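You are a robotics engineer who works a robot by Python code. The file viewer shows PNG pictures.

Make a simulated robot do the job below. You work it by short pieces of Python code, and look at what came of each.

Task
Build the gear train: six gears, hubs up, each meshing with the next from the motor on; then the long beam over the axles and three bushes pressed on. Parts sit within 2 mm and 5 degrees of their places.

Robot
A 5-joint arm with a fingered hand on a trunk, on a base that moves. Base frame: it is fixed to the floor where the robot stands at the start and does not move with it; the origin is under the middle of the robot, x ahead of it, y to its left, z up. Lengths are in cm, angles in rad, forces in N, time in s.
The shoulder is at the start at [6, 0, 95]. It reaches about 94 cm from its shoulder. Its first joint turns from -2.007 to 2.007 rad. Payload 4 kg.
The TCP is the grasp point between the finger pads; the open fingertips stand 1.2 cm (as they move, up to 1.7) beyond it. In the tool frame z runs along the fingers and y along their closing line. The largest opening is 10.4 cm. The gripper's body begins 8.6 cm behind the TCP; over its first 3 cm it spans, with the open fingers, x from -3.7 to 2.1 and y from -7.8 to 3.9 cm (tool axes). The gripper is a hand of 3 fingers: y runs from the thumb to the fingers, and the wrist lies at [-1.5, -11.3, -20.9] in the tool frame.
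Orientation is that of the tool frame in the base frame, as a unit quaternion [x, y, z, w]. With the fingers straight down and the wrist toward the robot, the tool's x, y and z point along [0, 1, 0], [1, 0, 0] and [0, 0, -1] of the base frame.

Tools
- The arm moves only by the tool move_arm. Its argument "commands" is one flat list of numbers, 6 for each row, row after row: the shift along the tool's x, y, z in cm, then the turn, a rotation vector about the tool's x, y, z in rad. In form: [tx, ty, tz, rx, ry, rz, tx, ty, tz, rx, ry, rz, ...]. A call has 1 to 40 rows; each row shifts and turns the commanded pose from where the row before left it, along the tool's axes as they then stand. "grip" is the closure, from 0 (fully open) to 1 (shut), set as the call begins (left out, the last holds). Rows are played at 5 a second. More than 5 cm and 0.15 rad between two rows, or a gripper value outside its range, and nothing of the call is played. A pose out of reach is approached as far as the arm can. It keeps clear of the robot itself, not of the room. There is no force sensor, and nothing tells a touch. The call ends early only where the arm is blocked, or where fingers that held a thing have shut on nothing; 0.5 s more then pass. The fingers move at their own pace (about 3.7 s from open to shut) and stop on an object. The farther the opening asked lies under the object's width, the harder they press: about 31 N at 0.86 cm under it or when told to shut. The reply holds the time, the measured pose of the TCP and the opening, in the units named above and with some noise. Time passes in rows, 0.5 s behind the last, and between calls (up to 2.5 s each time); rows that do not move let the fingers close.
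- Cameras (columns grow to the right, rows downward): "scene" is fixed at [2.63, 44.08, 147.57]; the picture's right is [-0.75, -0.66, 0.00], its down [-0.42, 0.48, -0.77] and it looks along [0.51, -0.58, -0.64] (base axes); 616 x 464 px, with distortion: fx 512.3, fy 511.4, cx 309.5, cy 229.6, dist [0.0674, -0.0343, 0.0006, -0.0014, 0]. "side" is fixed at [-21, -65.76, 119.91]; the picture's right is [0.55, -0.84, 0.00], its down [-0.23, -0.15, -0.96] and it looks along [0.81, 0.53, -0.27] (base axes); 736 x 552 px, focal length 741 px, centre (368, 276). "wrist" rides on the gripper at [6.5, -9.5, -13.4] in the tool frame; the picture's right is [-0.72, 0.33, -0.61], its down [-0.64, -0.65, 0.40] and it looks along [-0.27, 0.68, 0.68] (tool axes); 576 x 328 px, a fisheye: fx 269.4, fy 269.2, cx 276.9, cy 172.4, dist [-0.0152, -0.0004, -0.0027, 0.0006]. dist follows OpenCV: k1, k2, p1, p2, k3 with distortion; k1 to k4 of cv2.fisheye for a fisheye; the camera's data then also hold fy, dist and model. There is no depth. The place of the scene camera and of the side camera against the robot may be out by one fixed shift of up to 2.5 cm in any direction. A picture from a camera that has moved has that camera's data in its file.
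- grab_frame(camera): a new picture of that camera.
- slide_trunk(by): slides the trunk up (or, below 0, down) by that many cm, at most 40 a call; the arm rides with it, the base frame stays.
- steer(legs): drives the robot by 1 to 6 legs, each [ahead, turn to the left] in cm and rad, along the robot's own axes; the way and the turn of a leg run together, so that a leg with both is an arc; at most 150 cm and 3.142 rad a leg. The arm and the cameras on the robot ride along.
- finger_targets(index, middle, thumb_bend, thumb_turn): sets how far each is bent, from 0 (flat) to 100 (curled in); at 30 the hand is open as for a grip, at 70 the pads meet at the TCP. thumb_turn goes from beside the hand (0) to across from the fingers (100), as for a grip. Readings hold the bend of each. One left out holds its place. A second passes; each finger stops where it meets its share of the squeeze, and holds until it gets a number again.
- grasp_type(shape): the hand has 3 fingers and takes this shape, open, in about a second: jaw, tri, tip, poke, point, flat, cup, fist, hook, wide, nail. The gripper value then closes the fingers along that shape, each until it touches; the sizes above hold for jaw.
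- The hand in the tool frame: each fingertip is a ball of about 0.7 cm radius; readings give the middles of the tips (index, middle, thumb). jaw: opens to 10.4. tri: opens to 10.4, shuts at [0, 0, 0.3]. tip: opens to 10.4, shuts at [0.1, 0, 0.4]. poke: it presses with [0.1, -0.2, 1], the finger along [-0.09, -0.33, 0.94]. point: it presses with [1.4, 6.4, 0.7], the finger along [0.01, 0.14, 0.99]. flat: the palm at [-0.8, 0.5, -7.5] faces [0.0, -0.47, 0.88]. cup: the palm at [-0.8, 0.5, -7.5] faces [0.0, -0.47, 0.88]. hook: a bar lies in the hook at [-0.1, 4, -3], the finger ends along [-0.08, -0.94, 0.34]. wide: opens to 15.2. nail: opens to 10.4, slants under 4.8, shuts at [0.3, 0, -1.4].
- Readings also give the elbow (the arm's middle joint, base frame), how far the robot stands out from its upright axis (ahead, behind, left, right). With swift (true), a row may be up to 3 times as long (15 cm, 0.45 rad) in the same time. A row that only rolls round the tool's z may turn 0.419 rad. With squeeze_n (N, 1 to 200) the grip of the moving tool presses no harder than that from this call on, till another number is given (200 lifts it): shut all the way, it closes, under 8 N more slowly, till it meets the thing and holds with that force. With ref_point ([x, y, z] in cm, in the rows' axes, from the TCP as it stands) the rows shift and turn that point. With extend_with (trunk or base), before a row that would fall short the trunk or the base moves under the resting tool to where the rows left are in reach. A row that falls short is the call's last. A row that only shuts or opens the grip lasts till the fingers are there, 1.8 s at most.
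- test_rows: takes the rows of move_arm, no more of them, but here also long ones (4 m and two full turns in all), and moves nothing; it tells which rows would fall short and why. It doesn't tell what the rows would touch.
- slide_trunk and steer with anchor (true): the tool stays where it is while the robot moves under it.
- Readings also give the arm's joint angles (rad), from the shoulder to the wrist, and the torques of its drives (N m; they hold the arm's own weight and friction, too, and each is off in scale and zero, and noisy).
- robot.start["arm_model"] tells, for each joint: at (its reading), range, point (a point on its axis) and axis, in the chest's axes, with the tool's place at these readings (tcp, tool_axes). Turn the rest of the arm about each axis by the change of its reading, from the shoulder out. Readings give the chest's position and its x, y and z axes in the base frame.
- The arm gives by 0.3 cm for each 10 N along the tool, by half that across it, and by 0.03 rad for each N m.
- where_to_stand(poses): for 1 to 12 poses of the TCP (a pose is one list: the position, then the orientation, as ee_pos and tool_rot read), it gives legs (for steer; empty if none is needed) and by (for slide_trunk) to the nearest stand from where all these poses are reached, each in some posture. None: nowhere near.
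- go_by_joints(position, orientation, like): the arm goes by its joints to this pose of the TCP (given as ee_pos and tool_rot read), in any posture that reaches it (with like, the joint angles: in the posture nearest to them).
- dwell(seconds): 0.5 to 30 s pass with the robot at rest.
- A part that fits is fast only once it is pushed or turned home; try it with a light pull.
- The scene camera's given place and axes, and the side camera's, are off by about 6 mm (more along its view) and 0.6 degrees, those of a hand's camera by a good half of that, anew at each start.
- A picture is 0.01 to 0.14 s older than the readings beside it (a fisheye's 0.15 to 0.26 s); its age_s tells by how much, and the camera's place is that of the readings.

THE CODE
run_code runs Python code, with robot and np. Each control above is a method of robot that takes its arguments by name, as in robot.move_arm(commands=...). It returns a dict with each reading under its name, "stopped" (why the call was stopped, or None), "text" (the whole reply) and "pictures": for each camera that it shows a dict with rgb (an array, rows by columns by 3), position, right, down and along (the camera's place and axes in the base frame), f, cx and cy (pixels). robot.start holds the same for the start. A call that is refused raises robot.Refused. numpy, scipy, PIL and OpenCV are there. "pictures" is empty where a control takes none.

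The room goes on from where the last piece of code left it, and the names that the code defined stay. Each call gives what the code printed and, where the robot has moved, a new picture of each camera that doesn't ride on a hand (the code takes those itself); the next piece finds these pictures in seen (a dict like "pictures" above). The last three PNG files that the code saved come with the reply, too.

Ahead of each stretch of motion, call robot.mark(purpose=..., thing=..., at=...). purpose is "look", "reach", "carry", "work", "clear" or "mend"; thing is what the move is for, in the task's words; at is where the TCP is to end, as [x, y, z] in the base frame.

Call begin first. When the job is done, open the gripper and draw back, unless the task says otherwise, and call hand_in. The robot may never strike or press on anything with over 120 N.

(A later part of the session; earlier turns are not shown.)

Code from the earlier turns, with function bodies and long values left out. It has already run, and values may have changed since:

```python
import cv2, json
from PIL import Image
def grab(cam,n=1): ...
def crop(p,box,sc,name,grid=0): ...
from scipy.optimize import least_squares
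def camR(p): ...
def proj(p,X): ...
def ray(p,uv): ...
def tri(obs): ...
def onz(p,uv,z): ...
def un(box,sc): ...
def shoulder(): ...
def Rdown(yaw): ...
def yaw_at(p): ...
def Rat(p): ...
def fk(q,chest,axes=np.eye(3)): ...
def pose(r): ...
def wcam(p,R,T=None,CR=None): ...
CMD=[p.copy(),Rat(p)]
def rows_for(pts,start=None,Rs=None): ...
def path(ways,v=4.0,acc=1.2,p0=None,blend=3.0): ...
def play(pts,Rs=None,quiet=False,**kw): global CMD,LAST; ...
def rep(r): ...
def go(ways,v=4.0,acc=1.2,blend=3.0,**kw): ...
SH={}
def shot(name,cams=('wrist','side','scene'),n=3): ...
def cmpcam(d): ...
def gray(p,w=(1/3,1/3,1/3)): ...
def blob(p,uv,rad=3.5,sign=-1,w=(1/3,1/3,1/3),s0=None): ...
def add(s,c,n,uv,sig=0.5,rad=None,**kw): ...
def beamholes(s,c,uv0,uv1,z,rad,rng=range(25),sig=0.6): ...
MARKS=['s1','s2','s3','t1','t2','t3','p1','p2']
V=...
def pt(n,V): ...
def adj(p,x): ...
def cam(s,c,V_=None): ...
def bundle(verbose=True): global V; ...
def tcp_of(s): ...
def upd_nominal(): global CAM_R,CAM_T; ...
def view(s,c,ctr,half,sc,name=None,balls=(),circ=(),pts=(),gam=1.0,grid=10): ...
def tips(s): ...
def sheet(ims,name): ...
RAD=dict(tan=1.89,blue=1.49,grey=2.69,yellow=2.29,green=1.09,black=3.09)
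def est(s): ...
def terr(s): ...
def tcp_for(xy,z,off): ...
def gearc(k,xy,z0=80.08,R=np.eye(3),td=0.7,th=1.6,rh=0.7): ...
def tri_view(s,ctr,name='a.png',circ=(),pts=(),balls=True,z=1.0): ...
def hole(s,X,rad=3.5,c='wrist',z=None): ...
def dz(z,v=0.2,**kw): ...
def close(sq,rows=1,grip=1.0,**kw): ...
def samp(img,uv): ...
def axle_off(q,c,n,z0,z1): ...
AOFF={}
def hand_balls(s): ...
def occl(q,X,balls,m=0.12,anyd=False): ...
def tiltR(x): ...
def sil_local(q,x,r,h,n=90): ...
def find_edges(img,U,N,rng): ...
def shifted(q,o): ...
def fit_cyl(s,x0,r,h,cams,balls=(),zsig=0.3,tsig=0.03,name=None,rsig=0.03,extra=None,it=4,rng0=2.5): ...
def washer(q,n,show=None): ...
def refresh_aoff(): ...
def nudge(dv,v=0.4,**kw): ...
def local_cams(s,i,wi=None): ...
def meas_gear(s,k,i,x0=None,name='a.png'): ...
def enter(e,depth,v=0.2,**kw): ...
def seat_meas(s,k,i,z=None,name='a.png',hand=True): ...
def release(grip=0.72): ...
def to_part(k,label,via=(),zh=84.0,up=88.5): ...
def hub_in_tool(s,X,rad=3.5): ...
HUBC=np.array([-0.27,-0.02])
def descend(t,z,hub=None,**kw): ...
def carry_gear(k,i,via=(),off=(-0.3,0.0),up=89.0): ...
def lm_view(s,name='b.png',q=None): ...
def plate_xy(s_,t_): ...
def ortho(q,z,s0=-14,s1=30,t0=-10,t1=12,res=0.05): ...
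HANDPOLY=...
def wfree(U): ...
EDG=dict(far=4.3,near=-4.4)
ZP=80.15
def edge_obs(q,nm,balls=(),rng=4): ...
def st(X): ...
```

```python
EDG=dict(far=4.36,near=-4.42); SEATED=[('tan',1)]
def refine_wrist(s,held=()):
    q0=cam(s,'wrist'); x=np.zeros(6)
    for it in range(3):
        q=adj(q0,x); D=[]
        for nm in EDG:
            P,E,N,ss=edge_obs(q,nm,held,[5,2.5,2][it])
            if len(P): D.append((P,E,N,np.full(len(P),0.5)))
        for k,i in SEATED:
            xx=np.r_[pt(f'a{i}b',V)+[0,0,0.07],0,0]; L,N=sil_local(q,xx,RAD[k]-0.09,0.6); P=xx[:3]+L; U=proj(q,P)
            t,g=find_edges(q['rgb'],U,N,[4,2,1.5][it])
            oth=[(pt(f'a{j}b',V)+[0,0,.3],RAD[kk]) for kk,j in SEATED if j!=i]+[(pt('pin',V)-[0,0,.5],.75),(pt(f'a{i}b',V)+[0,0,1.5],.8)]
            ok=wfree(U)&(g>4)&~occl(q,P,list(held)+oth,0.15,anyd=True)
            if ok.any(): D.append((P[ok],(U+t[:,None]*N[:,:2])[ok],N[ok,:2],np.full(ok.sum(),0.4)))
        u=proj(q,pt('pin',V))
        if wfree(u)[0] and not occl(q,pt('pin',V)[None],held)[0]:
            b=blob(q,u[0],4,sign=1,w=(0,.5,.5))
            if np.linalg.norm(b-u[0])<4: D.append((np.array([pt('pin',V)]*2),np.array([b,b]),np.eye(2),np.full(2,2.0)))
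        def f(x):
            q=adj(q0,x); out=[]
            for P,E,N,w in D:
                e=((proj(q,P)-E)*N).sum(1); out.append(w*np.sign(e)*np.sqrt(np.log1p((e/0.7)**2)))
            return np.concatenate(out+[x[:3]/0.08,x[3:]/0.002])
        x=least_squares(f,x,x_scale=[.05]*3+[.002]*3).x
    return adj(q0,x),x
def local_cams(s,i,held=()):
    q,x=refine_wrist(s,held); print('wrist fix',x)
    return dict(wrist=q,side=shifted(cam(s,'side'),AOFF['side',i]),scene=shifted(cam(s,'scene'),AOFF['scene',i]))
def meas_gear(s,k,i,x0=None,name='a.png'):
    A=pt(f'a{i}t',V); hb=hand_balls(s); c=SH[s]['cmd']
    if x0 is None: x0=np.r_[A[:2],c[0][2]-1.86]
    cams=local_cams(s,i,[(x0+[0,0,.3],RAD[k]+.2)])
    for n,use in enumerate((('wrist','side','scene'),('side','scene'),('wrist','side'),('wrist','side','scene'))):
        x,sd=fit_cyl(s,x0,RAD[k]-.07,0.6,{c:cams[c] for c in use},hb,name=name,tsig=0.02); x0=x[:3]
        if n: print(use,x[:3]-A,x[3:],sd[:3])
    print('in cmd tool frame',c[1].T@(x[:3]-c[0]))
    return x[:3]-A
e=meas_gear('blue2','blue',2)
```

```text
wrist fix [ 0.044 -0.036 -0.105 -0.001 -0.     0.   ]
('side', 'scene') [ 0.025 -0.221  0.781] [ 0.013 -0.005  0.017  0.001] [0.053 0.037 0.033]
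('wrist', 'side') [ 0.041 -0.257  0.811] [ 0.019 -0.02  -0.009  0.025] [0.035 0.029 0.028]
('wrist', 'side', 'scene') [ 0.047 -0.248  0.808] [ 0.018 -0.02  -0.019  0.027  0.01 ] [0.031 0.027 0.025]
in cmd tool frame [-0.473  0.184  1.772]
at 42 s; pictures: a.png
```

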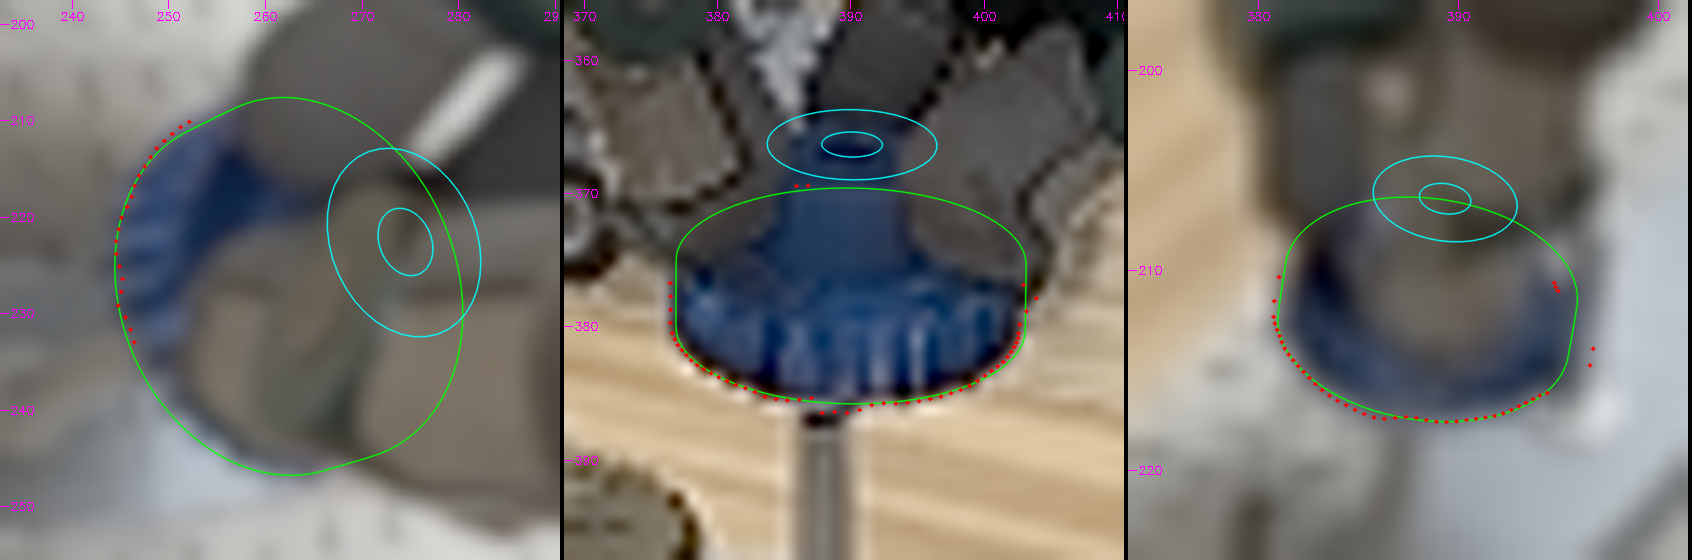

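```python
r=nudge([-0.04,0.24,-0.5])
d=shot('blue3',n=4); e=meas_gear('blue3','blue',2)
```

```text
t 43.4 cmd [ 43.494 -25.066  86.   ] meas-cmd [-0.114 -0.054  0.1  ] rot [ 0.     0.    -0.001] gap 0.5 stop None
   tips [[0.56, 0.72, 0.36], [-1.07, 0.9, 0.43], [0.02, -1.18, 0.33]] bend [70.0, 69.0, 67.0, 100.0] tq [-0.96, -8.71, -0.43, -6.49, 0.16, -0.64, 0.04] chest [0.02, 0.09, 94.89]
wrist fix [-0.088 -0.067 -0.023 -0.001  0.001 -0.   ]
('side', 'scene') [-0.09   0.084  0.236] [ 0.009 -0.007  0.016 -0.006] [0.045 0.033 0.032]
('wrist', 'side') [-0.032  0.11   0.223] [ 0.013 -0.016  0.002  0.018] [0.025 0.026 0.027]
('wrist', 'side', 'scene') [-0.041  0.104  0.231] [ 0.015 -0.017  0.012  0.019 -0.009] [0.023 0.025 0.025]
in cmd tool frame [-0.411  0.078  1.849]
at 43 s; pictures: scene, side, a.png
```

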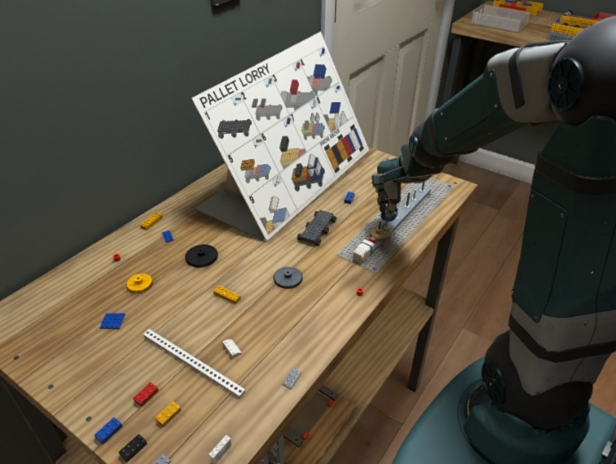

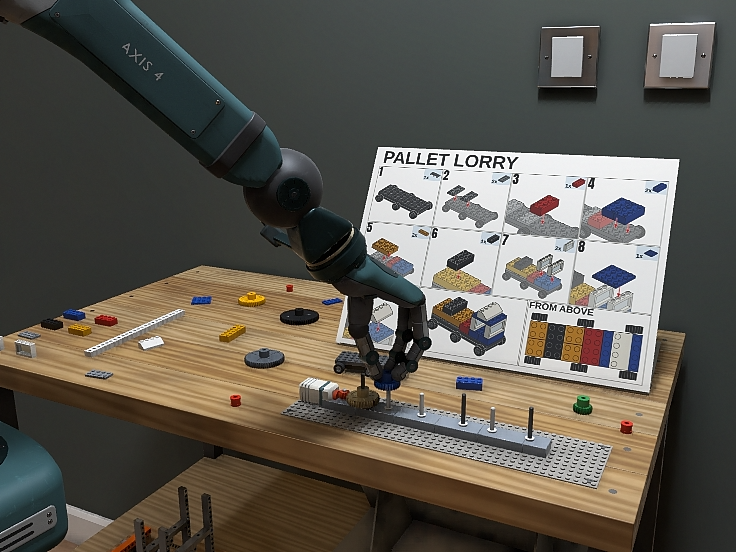

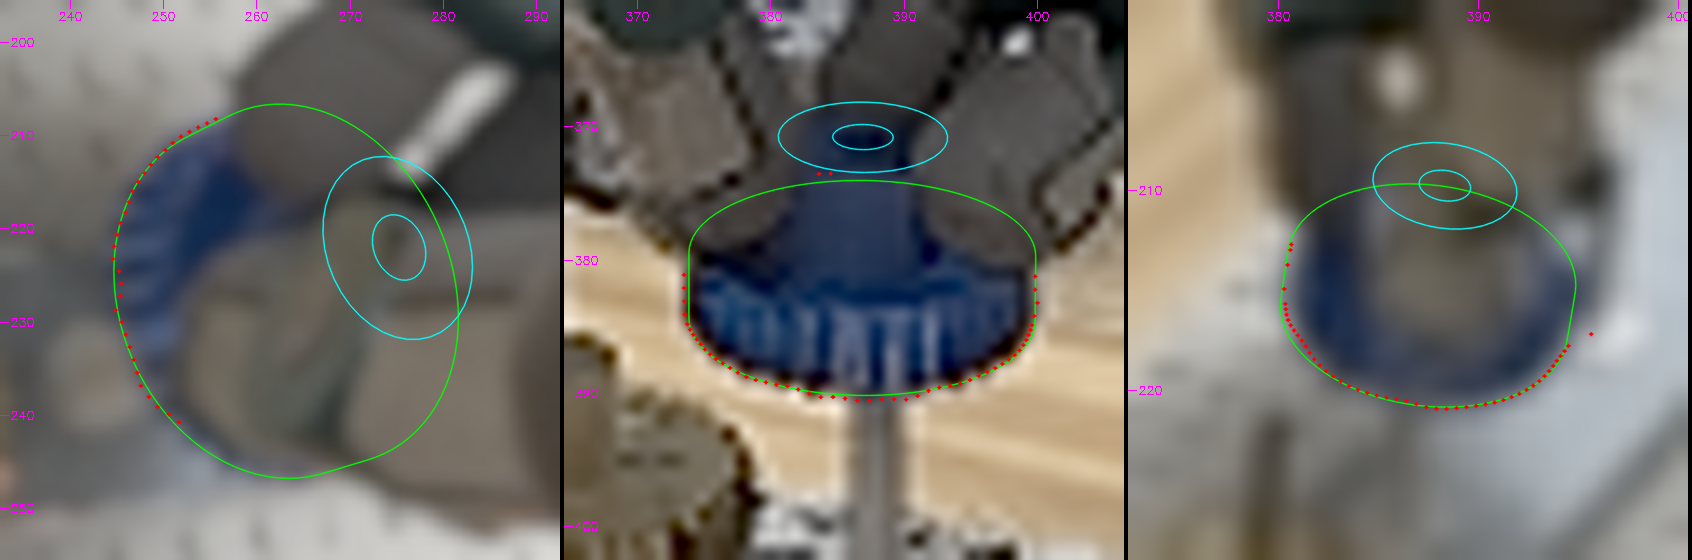

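```python
r=enter(e*[0.7,0.7,1],0.5)
d=shot('blue4',n=3); e=meas_gear('blue4','blue',2)
```

```text
t 44.7 cmd [ 43.523 -25.139  85.269] meas-cmd [ 0.037 -0.111  0.081] rot [ 0.  0. -0.] gap 0.54 stop None
   tips [[0.56, 0.72, 0.36], [-1.13, 0.79, 0.47], [0.02, -1.18, 0.33]] bend [70.0, 69.0, 67.0, 100.0] tq [-1.07, -9.04, -0.39, -6.14, 0.21, -0.43, 0.04] chest [0.03, 0.08, 94.89]
wrist fix [-0.139 -0.079  0.016 -0.001  0.002 -0.   ]
('side', 'scene') [-0.031 -0.015 -0.362] [ 0.009 -0.012  0.023 -0.006] [0.04  0.031 0.03 ]
('wrist', 'side') [ 0.006 -0.009 -0.357] [ 0.014 -0.024  0.003  0.028] [0.027 0.026 0.026]
('wrist', 'side', 'scene') [ 0.001 -0.012 -0.352] [ 0.015 -0.024  0.009  0.029 -0.003] [0.024 0.024 0.024]
in cmd tool frame [-0.438  0.114  1.7  ]
at 45 s; pictures: scene, side, a.png
```

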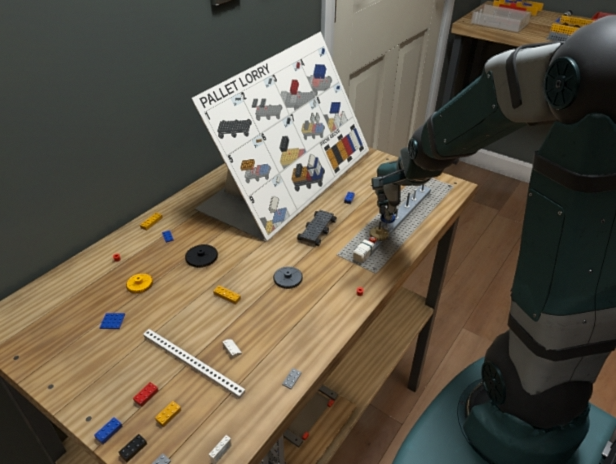

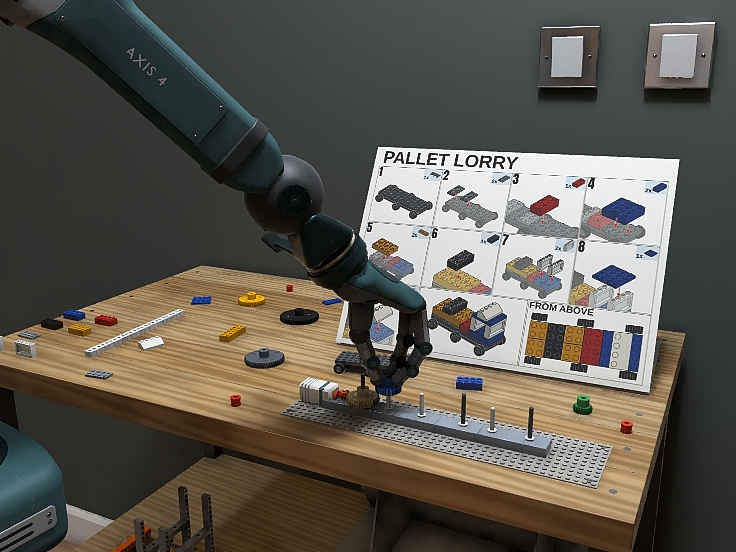

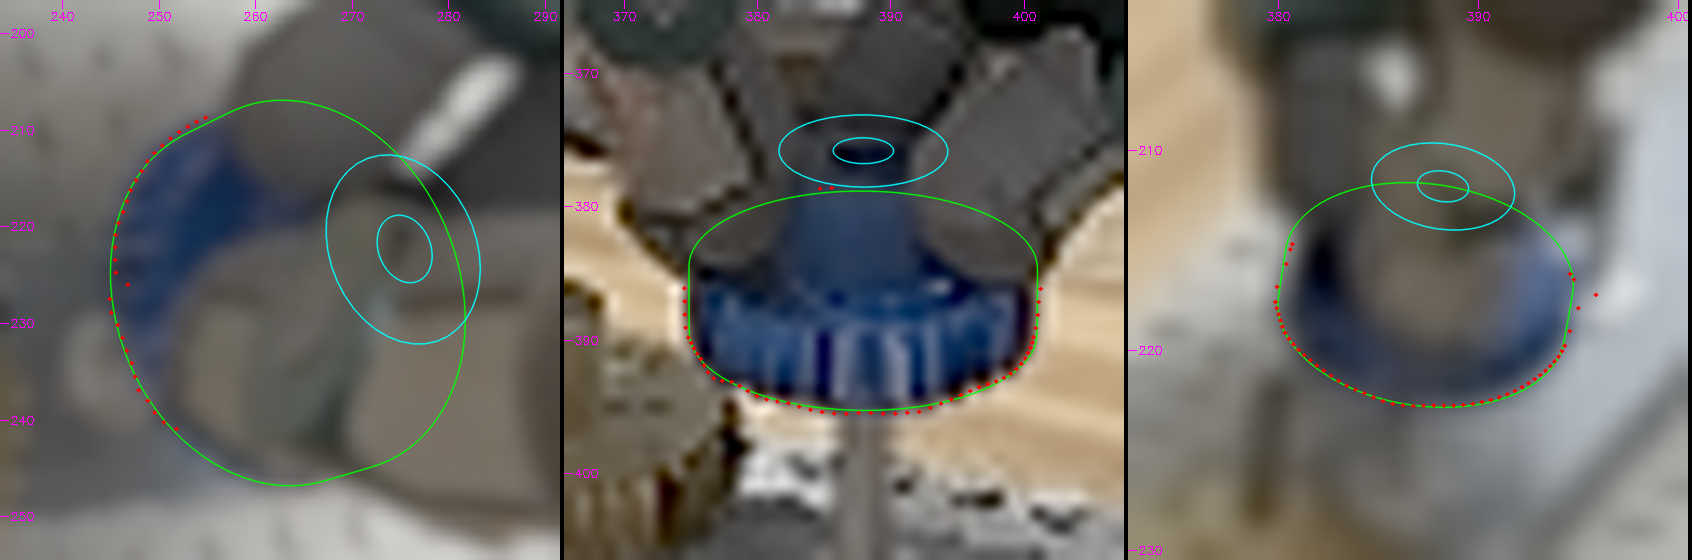

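```python
def slide_home(k,i,off=1.82):
    zb=pt(f'a{i}b',V)[2]
    pts=path([np.r_[CMD[0][:2],zb+off+0.85]],0.35,0.25); p=pts[-1]; pts+=[p-[0,0,0.15*j] for j in(1,2,3)]
    r=play(pts+[pts[-1]])
    shot(k+'_m',n=2); h=seat_meas(k+'_m',k,i,CMD[0][2]-off+.05)
    if h<0.6:
        r=nudge([0,0,-(h-0.02)],v=0.17); shot(k+'_s',n=3); h=seat_meas(k+'_s',k,i,zb+0.1)
    tri_view(list(SH)[-1],pt(f'a{i}b',V)+[0,0,1],'b.png',circ=gearc(k,pt(f'a{i}b',V),zb+.05))
    return h
h=slide_home('blue',2)
```

```text
t 46.6 cmd [ 43.523 -25.139  83.679] meas-cmd [ 0.047 -0.041  0.041] rot [ 0.  0. -0.] gap 0.45 stop None
   tips [[0.71, 0.75, 0.45], [-1.24, 0.87, 0.32], [0.15, -1.1, 0.38]] bend [70.0, 70.0, 67.0, 100.0] tq [-1.01, -9.67, -0.57, -6.16, 0.23, -0.42, 0.02] chest [0.02, 0.08, 94.89]
above washer [ 0.006 -0.004  0.447] tilt [ 0.03  -0.005]
t 47.7 cmd [ 43.523 -25.139  83.252] meas-cmd [0.097 0.019 0.188] rot [ 0.  0. -0.] gap 0.45 stop None
   tips [[0.65, 0.69, 0.43], [-1.24, 0.87, 0.32], [0.15, -1.1, 0.38]] bend [70.0, 70.0, 67.0, 100.0] tq [-1.03, -9.59, -0.59, -6.06, 0.22, -0.32, 0.03] chest [0.02, 0.08, 94.89]
above washer [ 0.007 -0.004  0.074] tilt [ 0.    -0.027]
at 48 s; pictures: scene, side, a.png, b.png
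```

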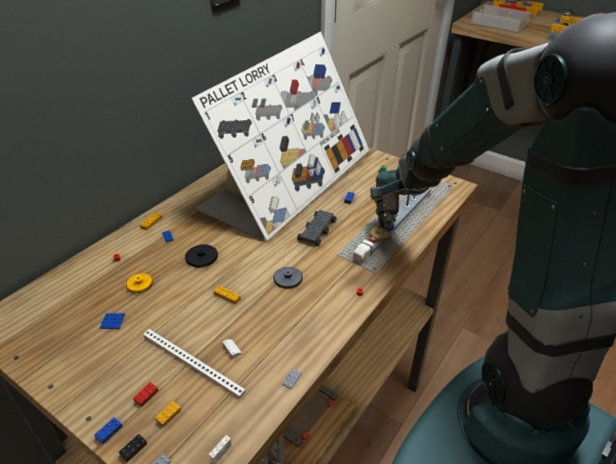

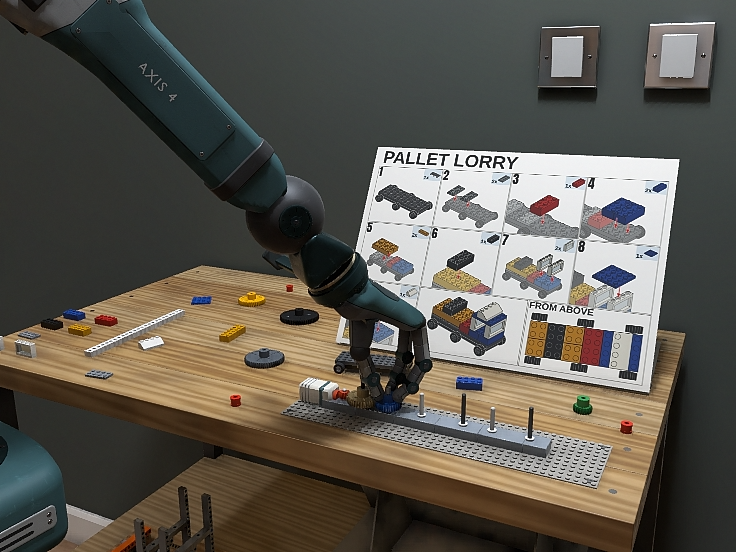

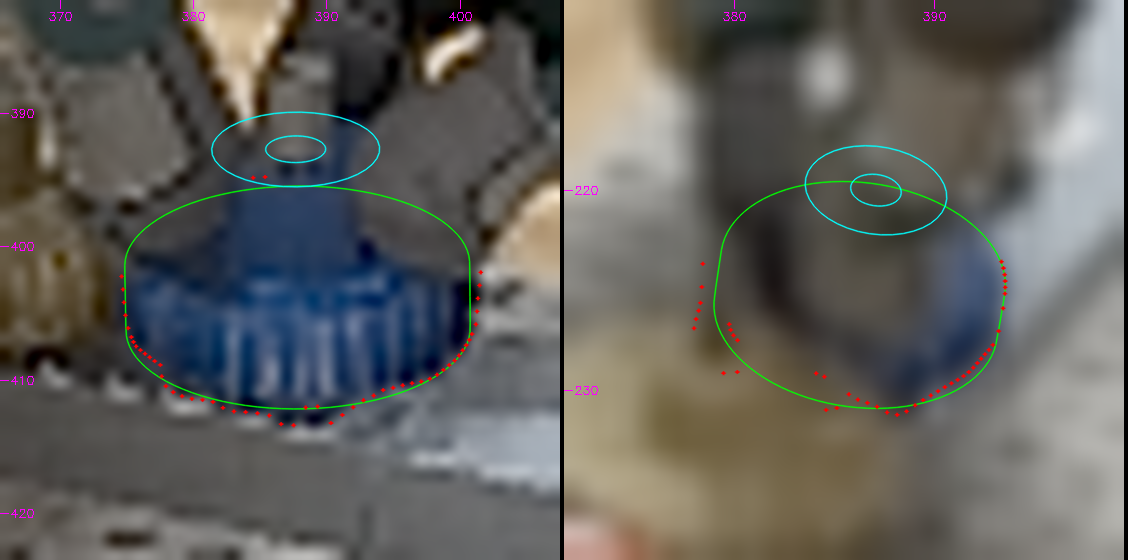

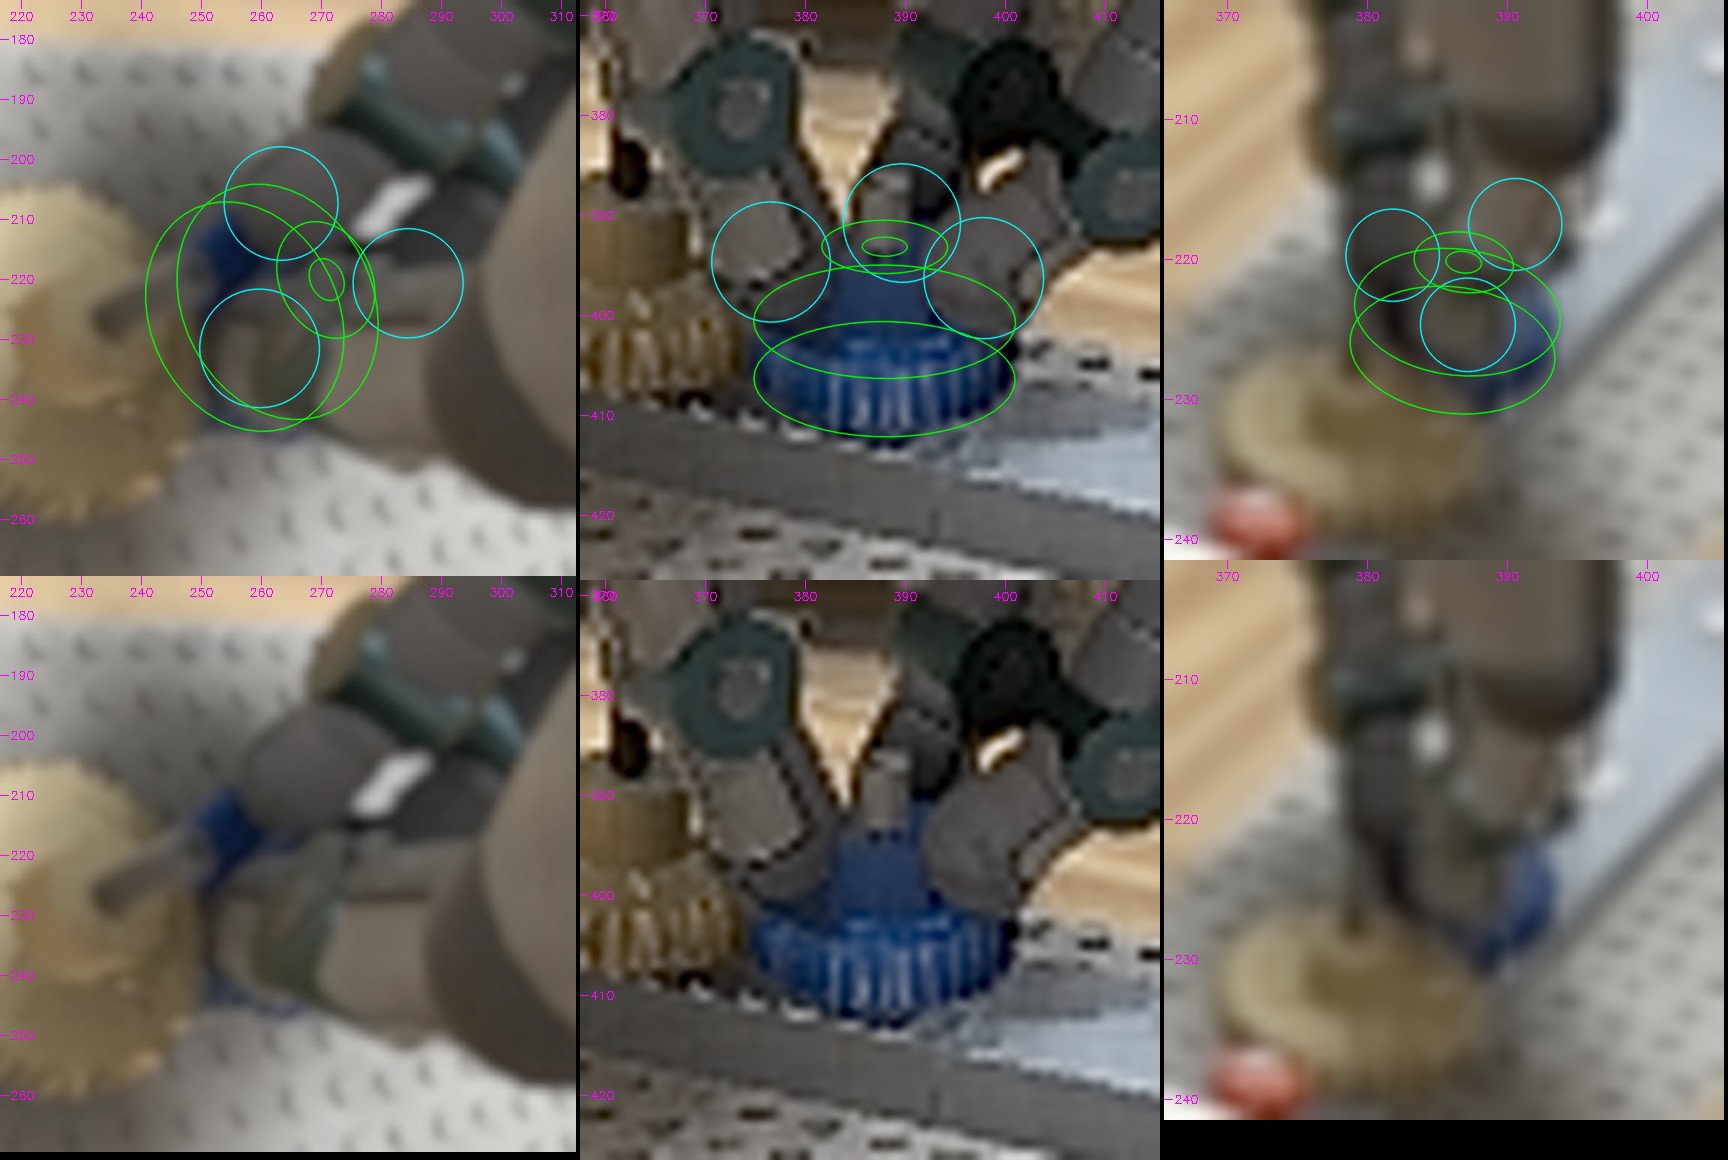

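```python
def release(label,grip=0.72):
    robot.mark(purpose='clear',thing=label,at=list(CMD[0]+[0,0,0.15]))
    return play([CMD[0]+[0,0,0.02],CMD[0]+[0,0,0.06],CMD[0]+[0,0,0.15]],grip=grip,squeeze_n=4)
SEATED.append(('blue',2))
r=release('blue gear')
r=to_part('grey','grey gear')
d=shot('grey0'); print(terr('grey0'))
seat_meas('grey0','blue',2,81.55,'b.png',hand=False)
t=hub_in_tool('grey0',pt('grey',V))
tri_view('grey0',pt('grey',V)+[0,0,.7],circ=gearc('grey',V['grey']))
```

```text
t 50.0 cmd [ 43.523 -25.139  83.402] meas-cmd [ 0.047 -0.001  0.238] rot [ 0.  0. -0.] gap 2.85 stop None
   tips [[0.65, 2.24, 0.41], [-1.11, 2.08, 0.51], [0.03, -2.25, 0.33]] bend [59.0, 59.0, 59.0, 100.0] tq [-1.11, -9.61, -0.51, -6.63, 0.17, -0.63, 0.03] chest [0.02, 0.08, 94.89]
t 53.0 cmd [49.012 -2.304 84.   ] meas-cmd [ 0.118 -0.016  0.12 ] rot [ 0.     0.    -0.001] gap 2.95 stop None
   tips [[0.65, 2.24, 0.41], [-1.11, 2.08, 0.51], [0.03, -2.25, 0.33]] bend [59.0, 59.0, 59.0, 100.0] tq [-0.92, -8.8, -0.57, -6.35, 0.18, -0.64, 0.06] chest [0.02, 0.09, 94.89]
[-0.033  0.066 -0.02 ]
above washer [ 0.015 -0.017  0.096] tilt [ 0.015 -0.019]
hub seen in tool frame [-0.337 -0.176  2.312] px [254.415 231.687] world [-0.203  0.005  0.   ]
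at 53 s; pictures: scene, side, b.png, a.png
```

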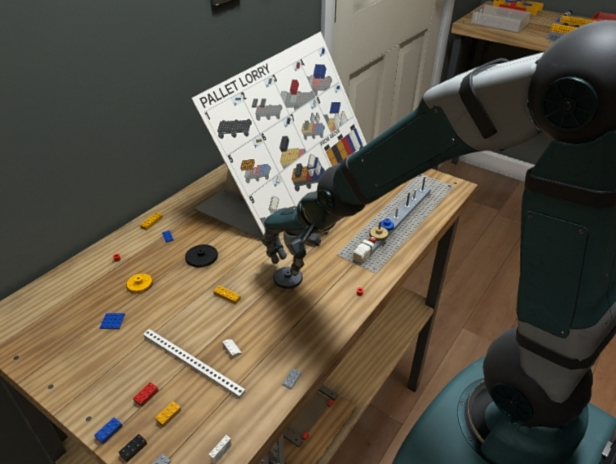

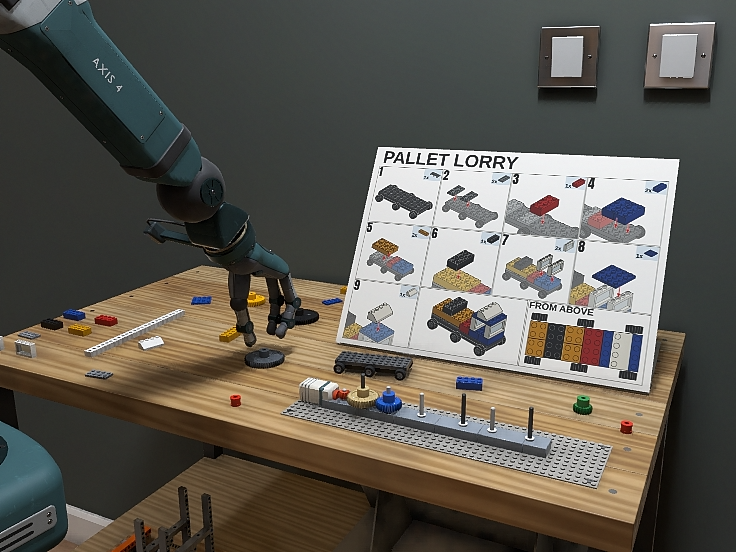

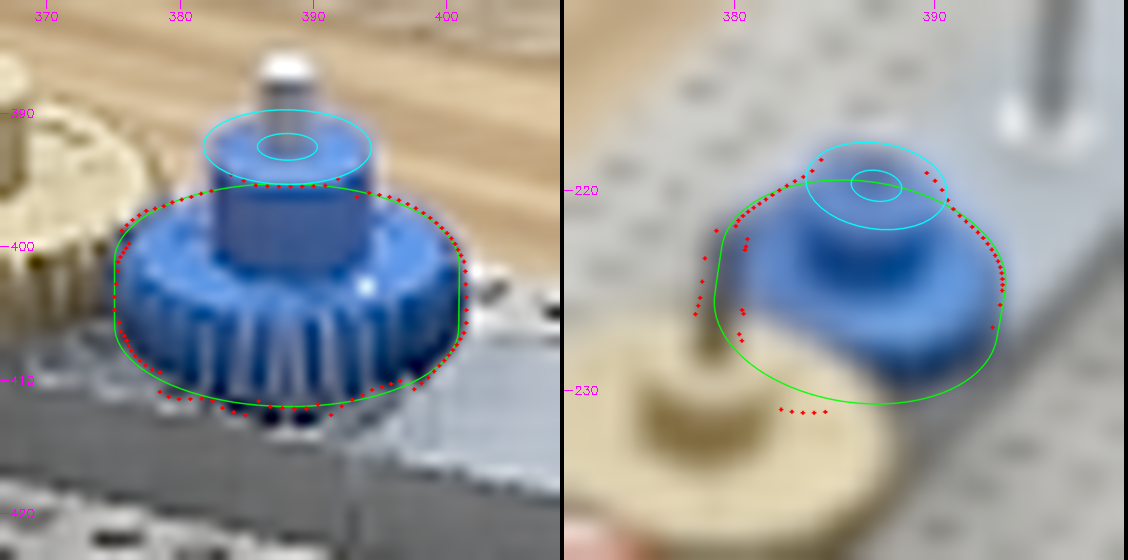

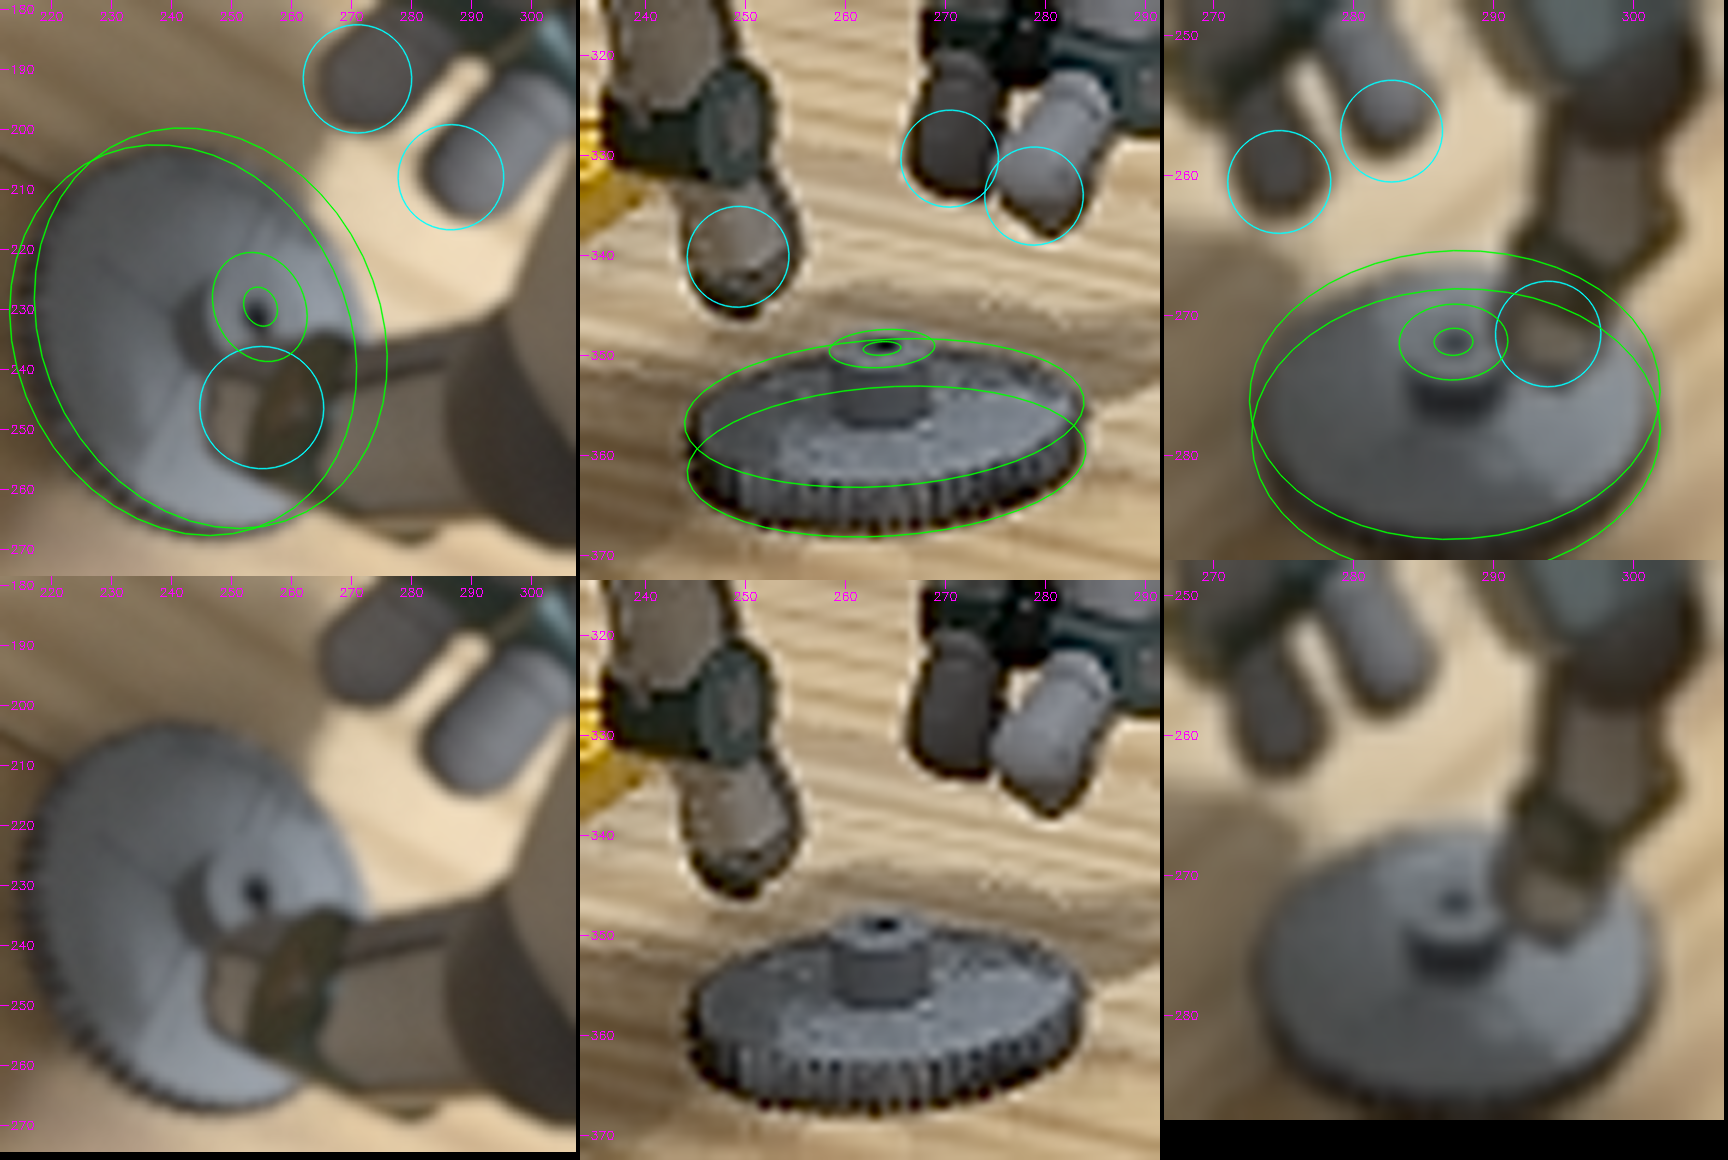

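```python
t[:2]=HUBC+0.6*(t[:2]-HUBC)
r=descend(t,81.95)
r=close(4)
d=shot('grey1')
tri_view('grey1',pt('grey',V),circ=gearc('grey',V['grey']),z=1.1)
```

```text
t 54.5 cmd [48.915 -2.336 81.95 ] meas-cmd [-0.015  0.046 -0.02 ] rot [0. 0. 0.] gap 2.95 stop None
   tips [[0.65, 2.24, 0.41], [-1.11, 2.08, 0.51], [0.03, -2.25, 0.33]] bend [59.0, 59.0, 59.0, 100.0] tq [-0.76, -9.22, -0.48, -5.86, 0.2, -0.62, 0.01] chest [0.02, 0.09, 94.89]
t 56.1 cmd [48.915 -2.336 81.95 ] meas-cmd [-0.025  0.046  0.02 ] rot [0. 0. 0.] gap 0.4 stop None
   tips [[0.61, 1.01, 0.45], [-1.13, 0.85, 0.43], [-0.05, -1.04, 0.26]] bend [67.0, 68.0, 68.0, 100.0] tq [-0.94, -8.55, -0.5, -5.68, 0.19, -0.63, 0.02] chest [0.02, 0.09, 94.89]
at 56 s; pictures: scene, side, a.png
```

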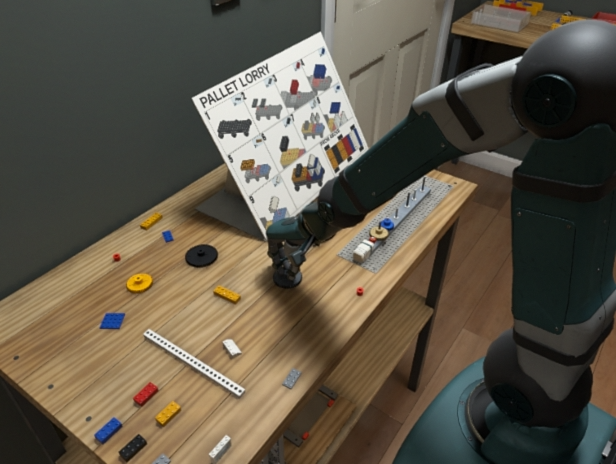

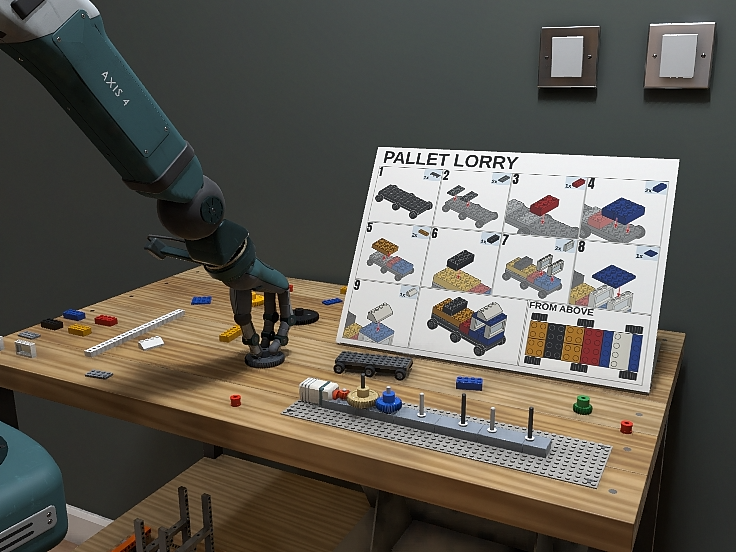

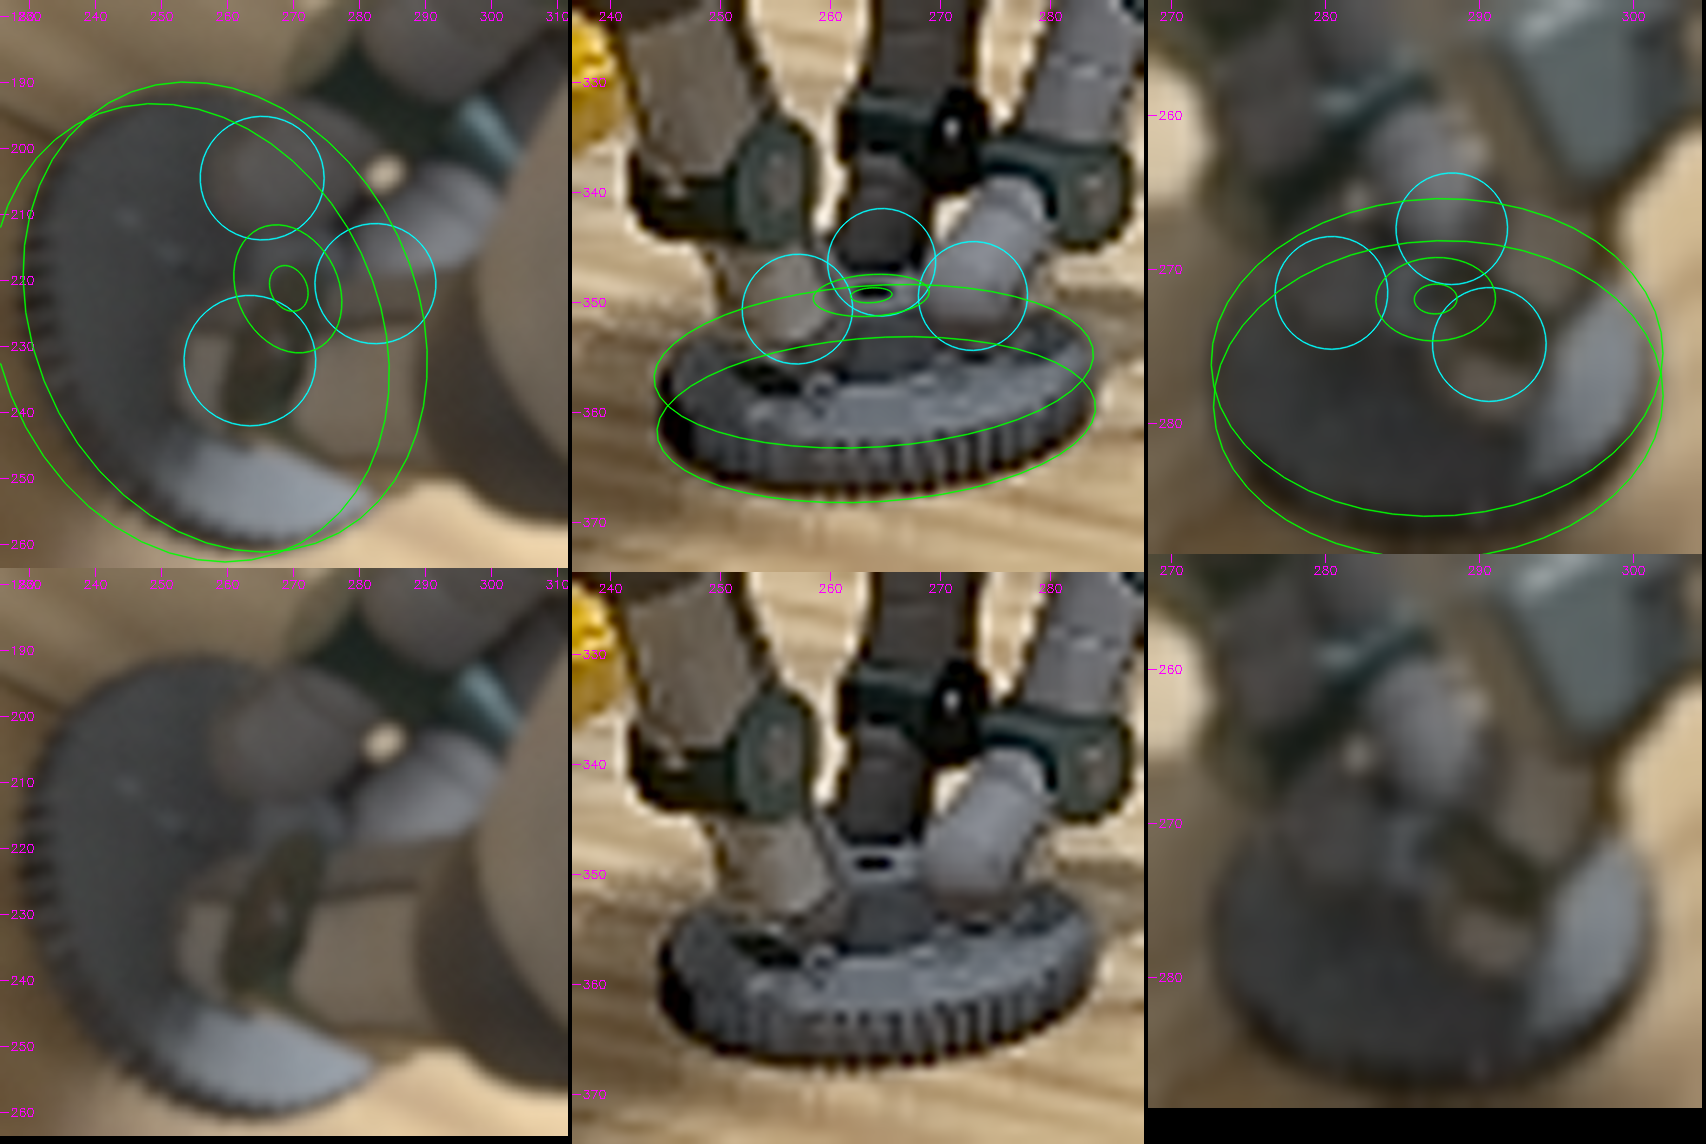

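```python
def carry_gear(k,i,via=(),off=(-0.3,0.1),up=89.5,hov=0.5):
    A=pt(f'a{i}t',V); g=tcp_for(A,A[2]+1.84+hov,np.array(off))
    robot.mark(purpose='carry',thing=k+' gear',at=[g[0],g[1],83.3])
    pts=[CMD[0]+[0,0,0.1]]; pts+=path([np.r_[CMD[0][:2],86.5]]+list(via)+[np.r_[g[:2],max(up,g[2]+2.8)],g+[0,0,0.1]],3.4,0.7,blend=2.0,p0=pts[0])
    return play(pts+[g,g],grip=1.0,squeeze_n=8)
r=carry_gear('grey',3,via=[[46,-15,90]])
d=shot('grey2',n=4); e=meas_gear('grey2','grey',3)
```

```text
t 59.9 cmd [ 43.889 -29.232  86.26 ] meas-cmd [0.041 0.042 0.04 ] rot [-0.001  0.002  0.   ] gap 0.42 stop None
   tips [[0.63, 0.9, 0.47], [-1.08, 0.82, 0.32], [-0.05, -1.04, 0.26]] bend [68.0, 69.0, 68.0, 100.0] tq [-1.07, -10.4, -0.52, -6.87, 0.17, -0.66, 0.03] chest [0.02, 0.08, 94.89]
wrist fix [-0.066 -0.096  0.039 -0.001  0.001 -0.   ]
('side', 'scene') [ 0.007 -0.165  0.496] [-0.017  0.032  0.012 -0.008] [0.029 0.02  0.02 ]
('wrist', 'side') [ 0.052 -0.132  0.517] [ 0.004  0.025 -0.001  0.019] [0.01  0.018 0.018]
('wrist', 'side', 'scene') [ 0.046 -0.157  0.49 ] [-0.01   0.034 -0.003  0.014 -0.003] [0.01  0.016 0.016]
in cmd tool frame [-0.392  0.235  1.85 ]
at 60 s; pictures: scene, side, a.png
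```

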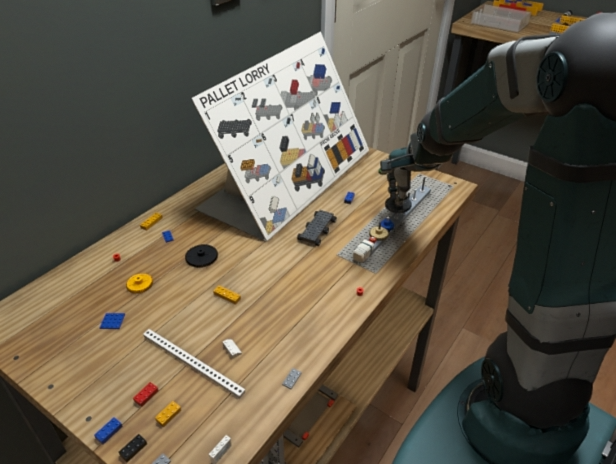

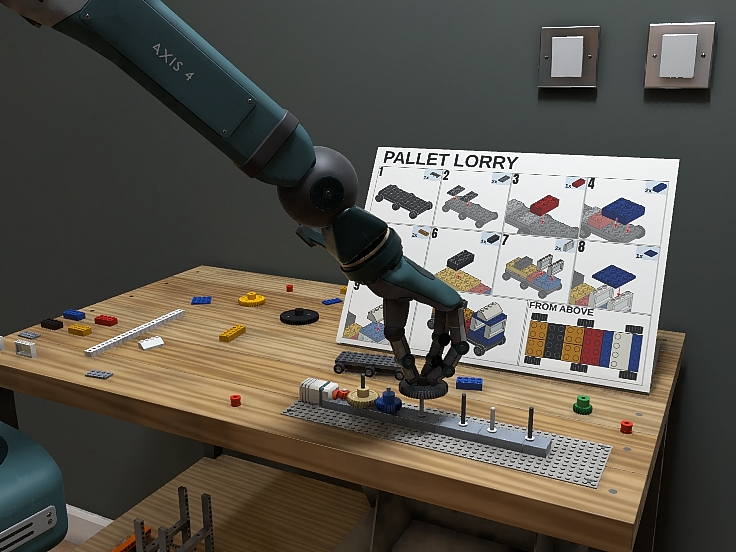

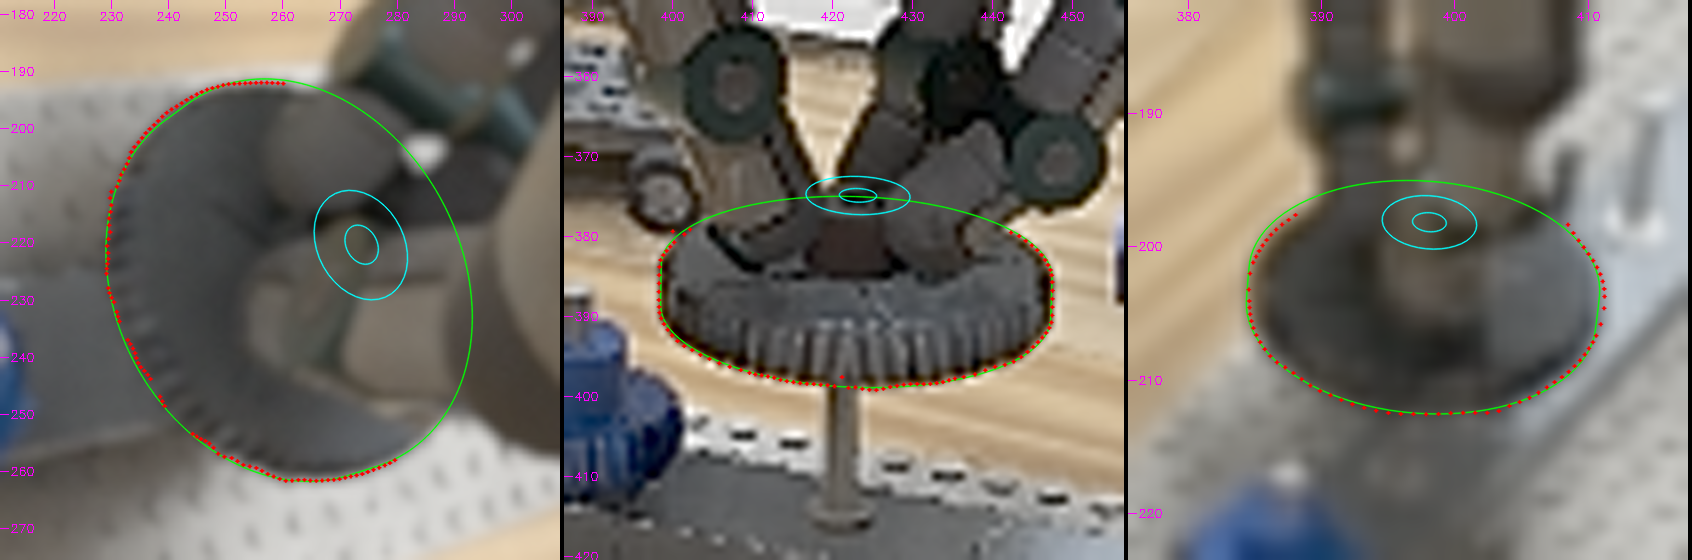

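```python
def thread(k,i,e):
    r=nudge([-0.9*e[0],-0.9*e[1],-(e[2]-0.2)])
    shot(k+'3',n=3); e=meas_gear(k+'3',k,i)
    if np.hypot(*e[:2])>0.16: return e
    r=enter(e*[0.7,0.7,1],0.55)
    shot(k+'4',n=3); return meas_gear(k+'4',k,i)
e=thread('grey',3,e)
```

```text
t 60.8 cmd [ 43.848 -29.091  85.97 ] meas-cmd [-0.048 -0.089  0.14 ] rot [ 0.003 -0.001 -0.001] gap 0.42 stop None
   tips [[0.63, 0.9, 0.47], [-1.08, 0.82, 0.32], [-0.05, -1.04, 0.26]] bend [68.0, 69.0, 68.0, 100.0] tq [-0.83, -11.04, -0.63, -6.91, 0.19, -0.66, 0.04] chest [0.02, 0.08, 94.89]
wrist fix [-0.06  -0.131 -0.014 -0.002  0.001 -0.001]
('side', 'scene') [-0.058  0.037  0.253] [-0.022  0.031  0.011 -0.004] [0.029 0.02  0.021]
('wrist', 'side') [-0.005  0.057  0.275] [-0.004  0.022 -0.023  0.017] [0.01  0.017 0.019]
('wrist', 'side', 'scene') [-0.01   0.049  0.255] [-0.013  0.027 -0.021  0.015  0.006] [0.009 0.016 0.017]
in cmd tool frame [-0.351  0.182  1.795]
t 62.3 cmd [ 43.855 -29.125  85.165] meas-cmd [-0.035 -0.045 -0.015] rot [ 0.003 -0.001 -0.001] gap 0.42 stop None
   tips [[0.63, 0.9, 0.47], [-1.08, 0.82, 0.32], [-0.05, -1.04, 0.26]] bend [68.0, 69.0, 68.0, 100.0] tq [-0.98, -10.72, -0.55, -6.8, 0.18, -0.66, 0.04] chest [0.02, 0.08, 94.89]
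wrist fix [-0.032  0.034 -0.12   0.     0.001  0.   ]
('side', 'scene') [-0.032 -0.036 -0.632] [-0.014  0.031  0.017  0.008] [0.031 0.021 0.023]
('wrist', 'side') [-0.014 -0.029 -0.642] [-0.012  0.036 -0.002  0.02 ] [0.009 0.016 0.018]
('wrist', 'side', 'scene') [-0.018 -0.03  -0.648] [-0.013  0.039 -0.002  0.021  0.008] [0.009 0.016 0.017]
in cmd tool frame [-0.395  0.199  1.892]
at 62 s; pictures: scene, side, a.png
```

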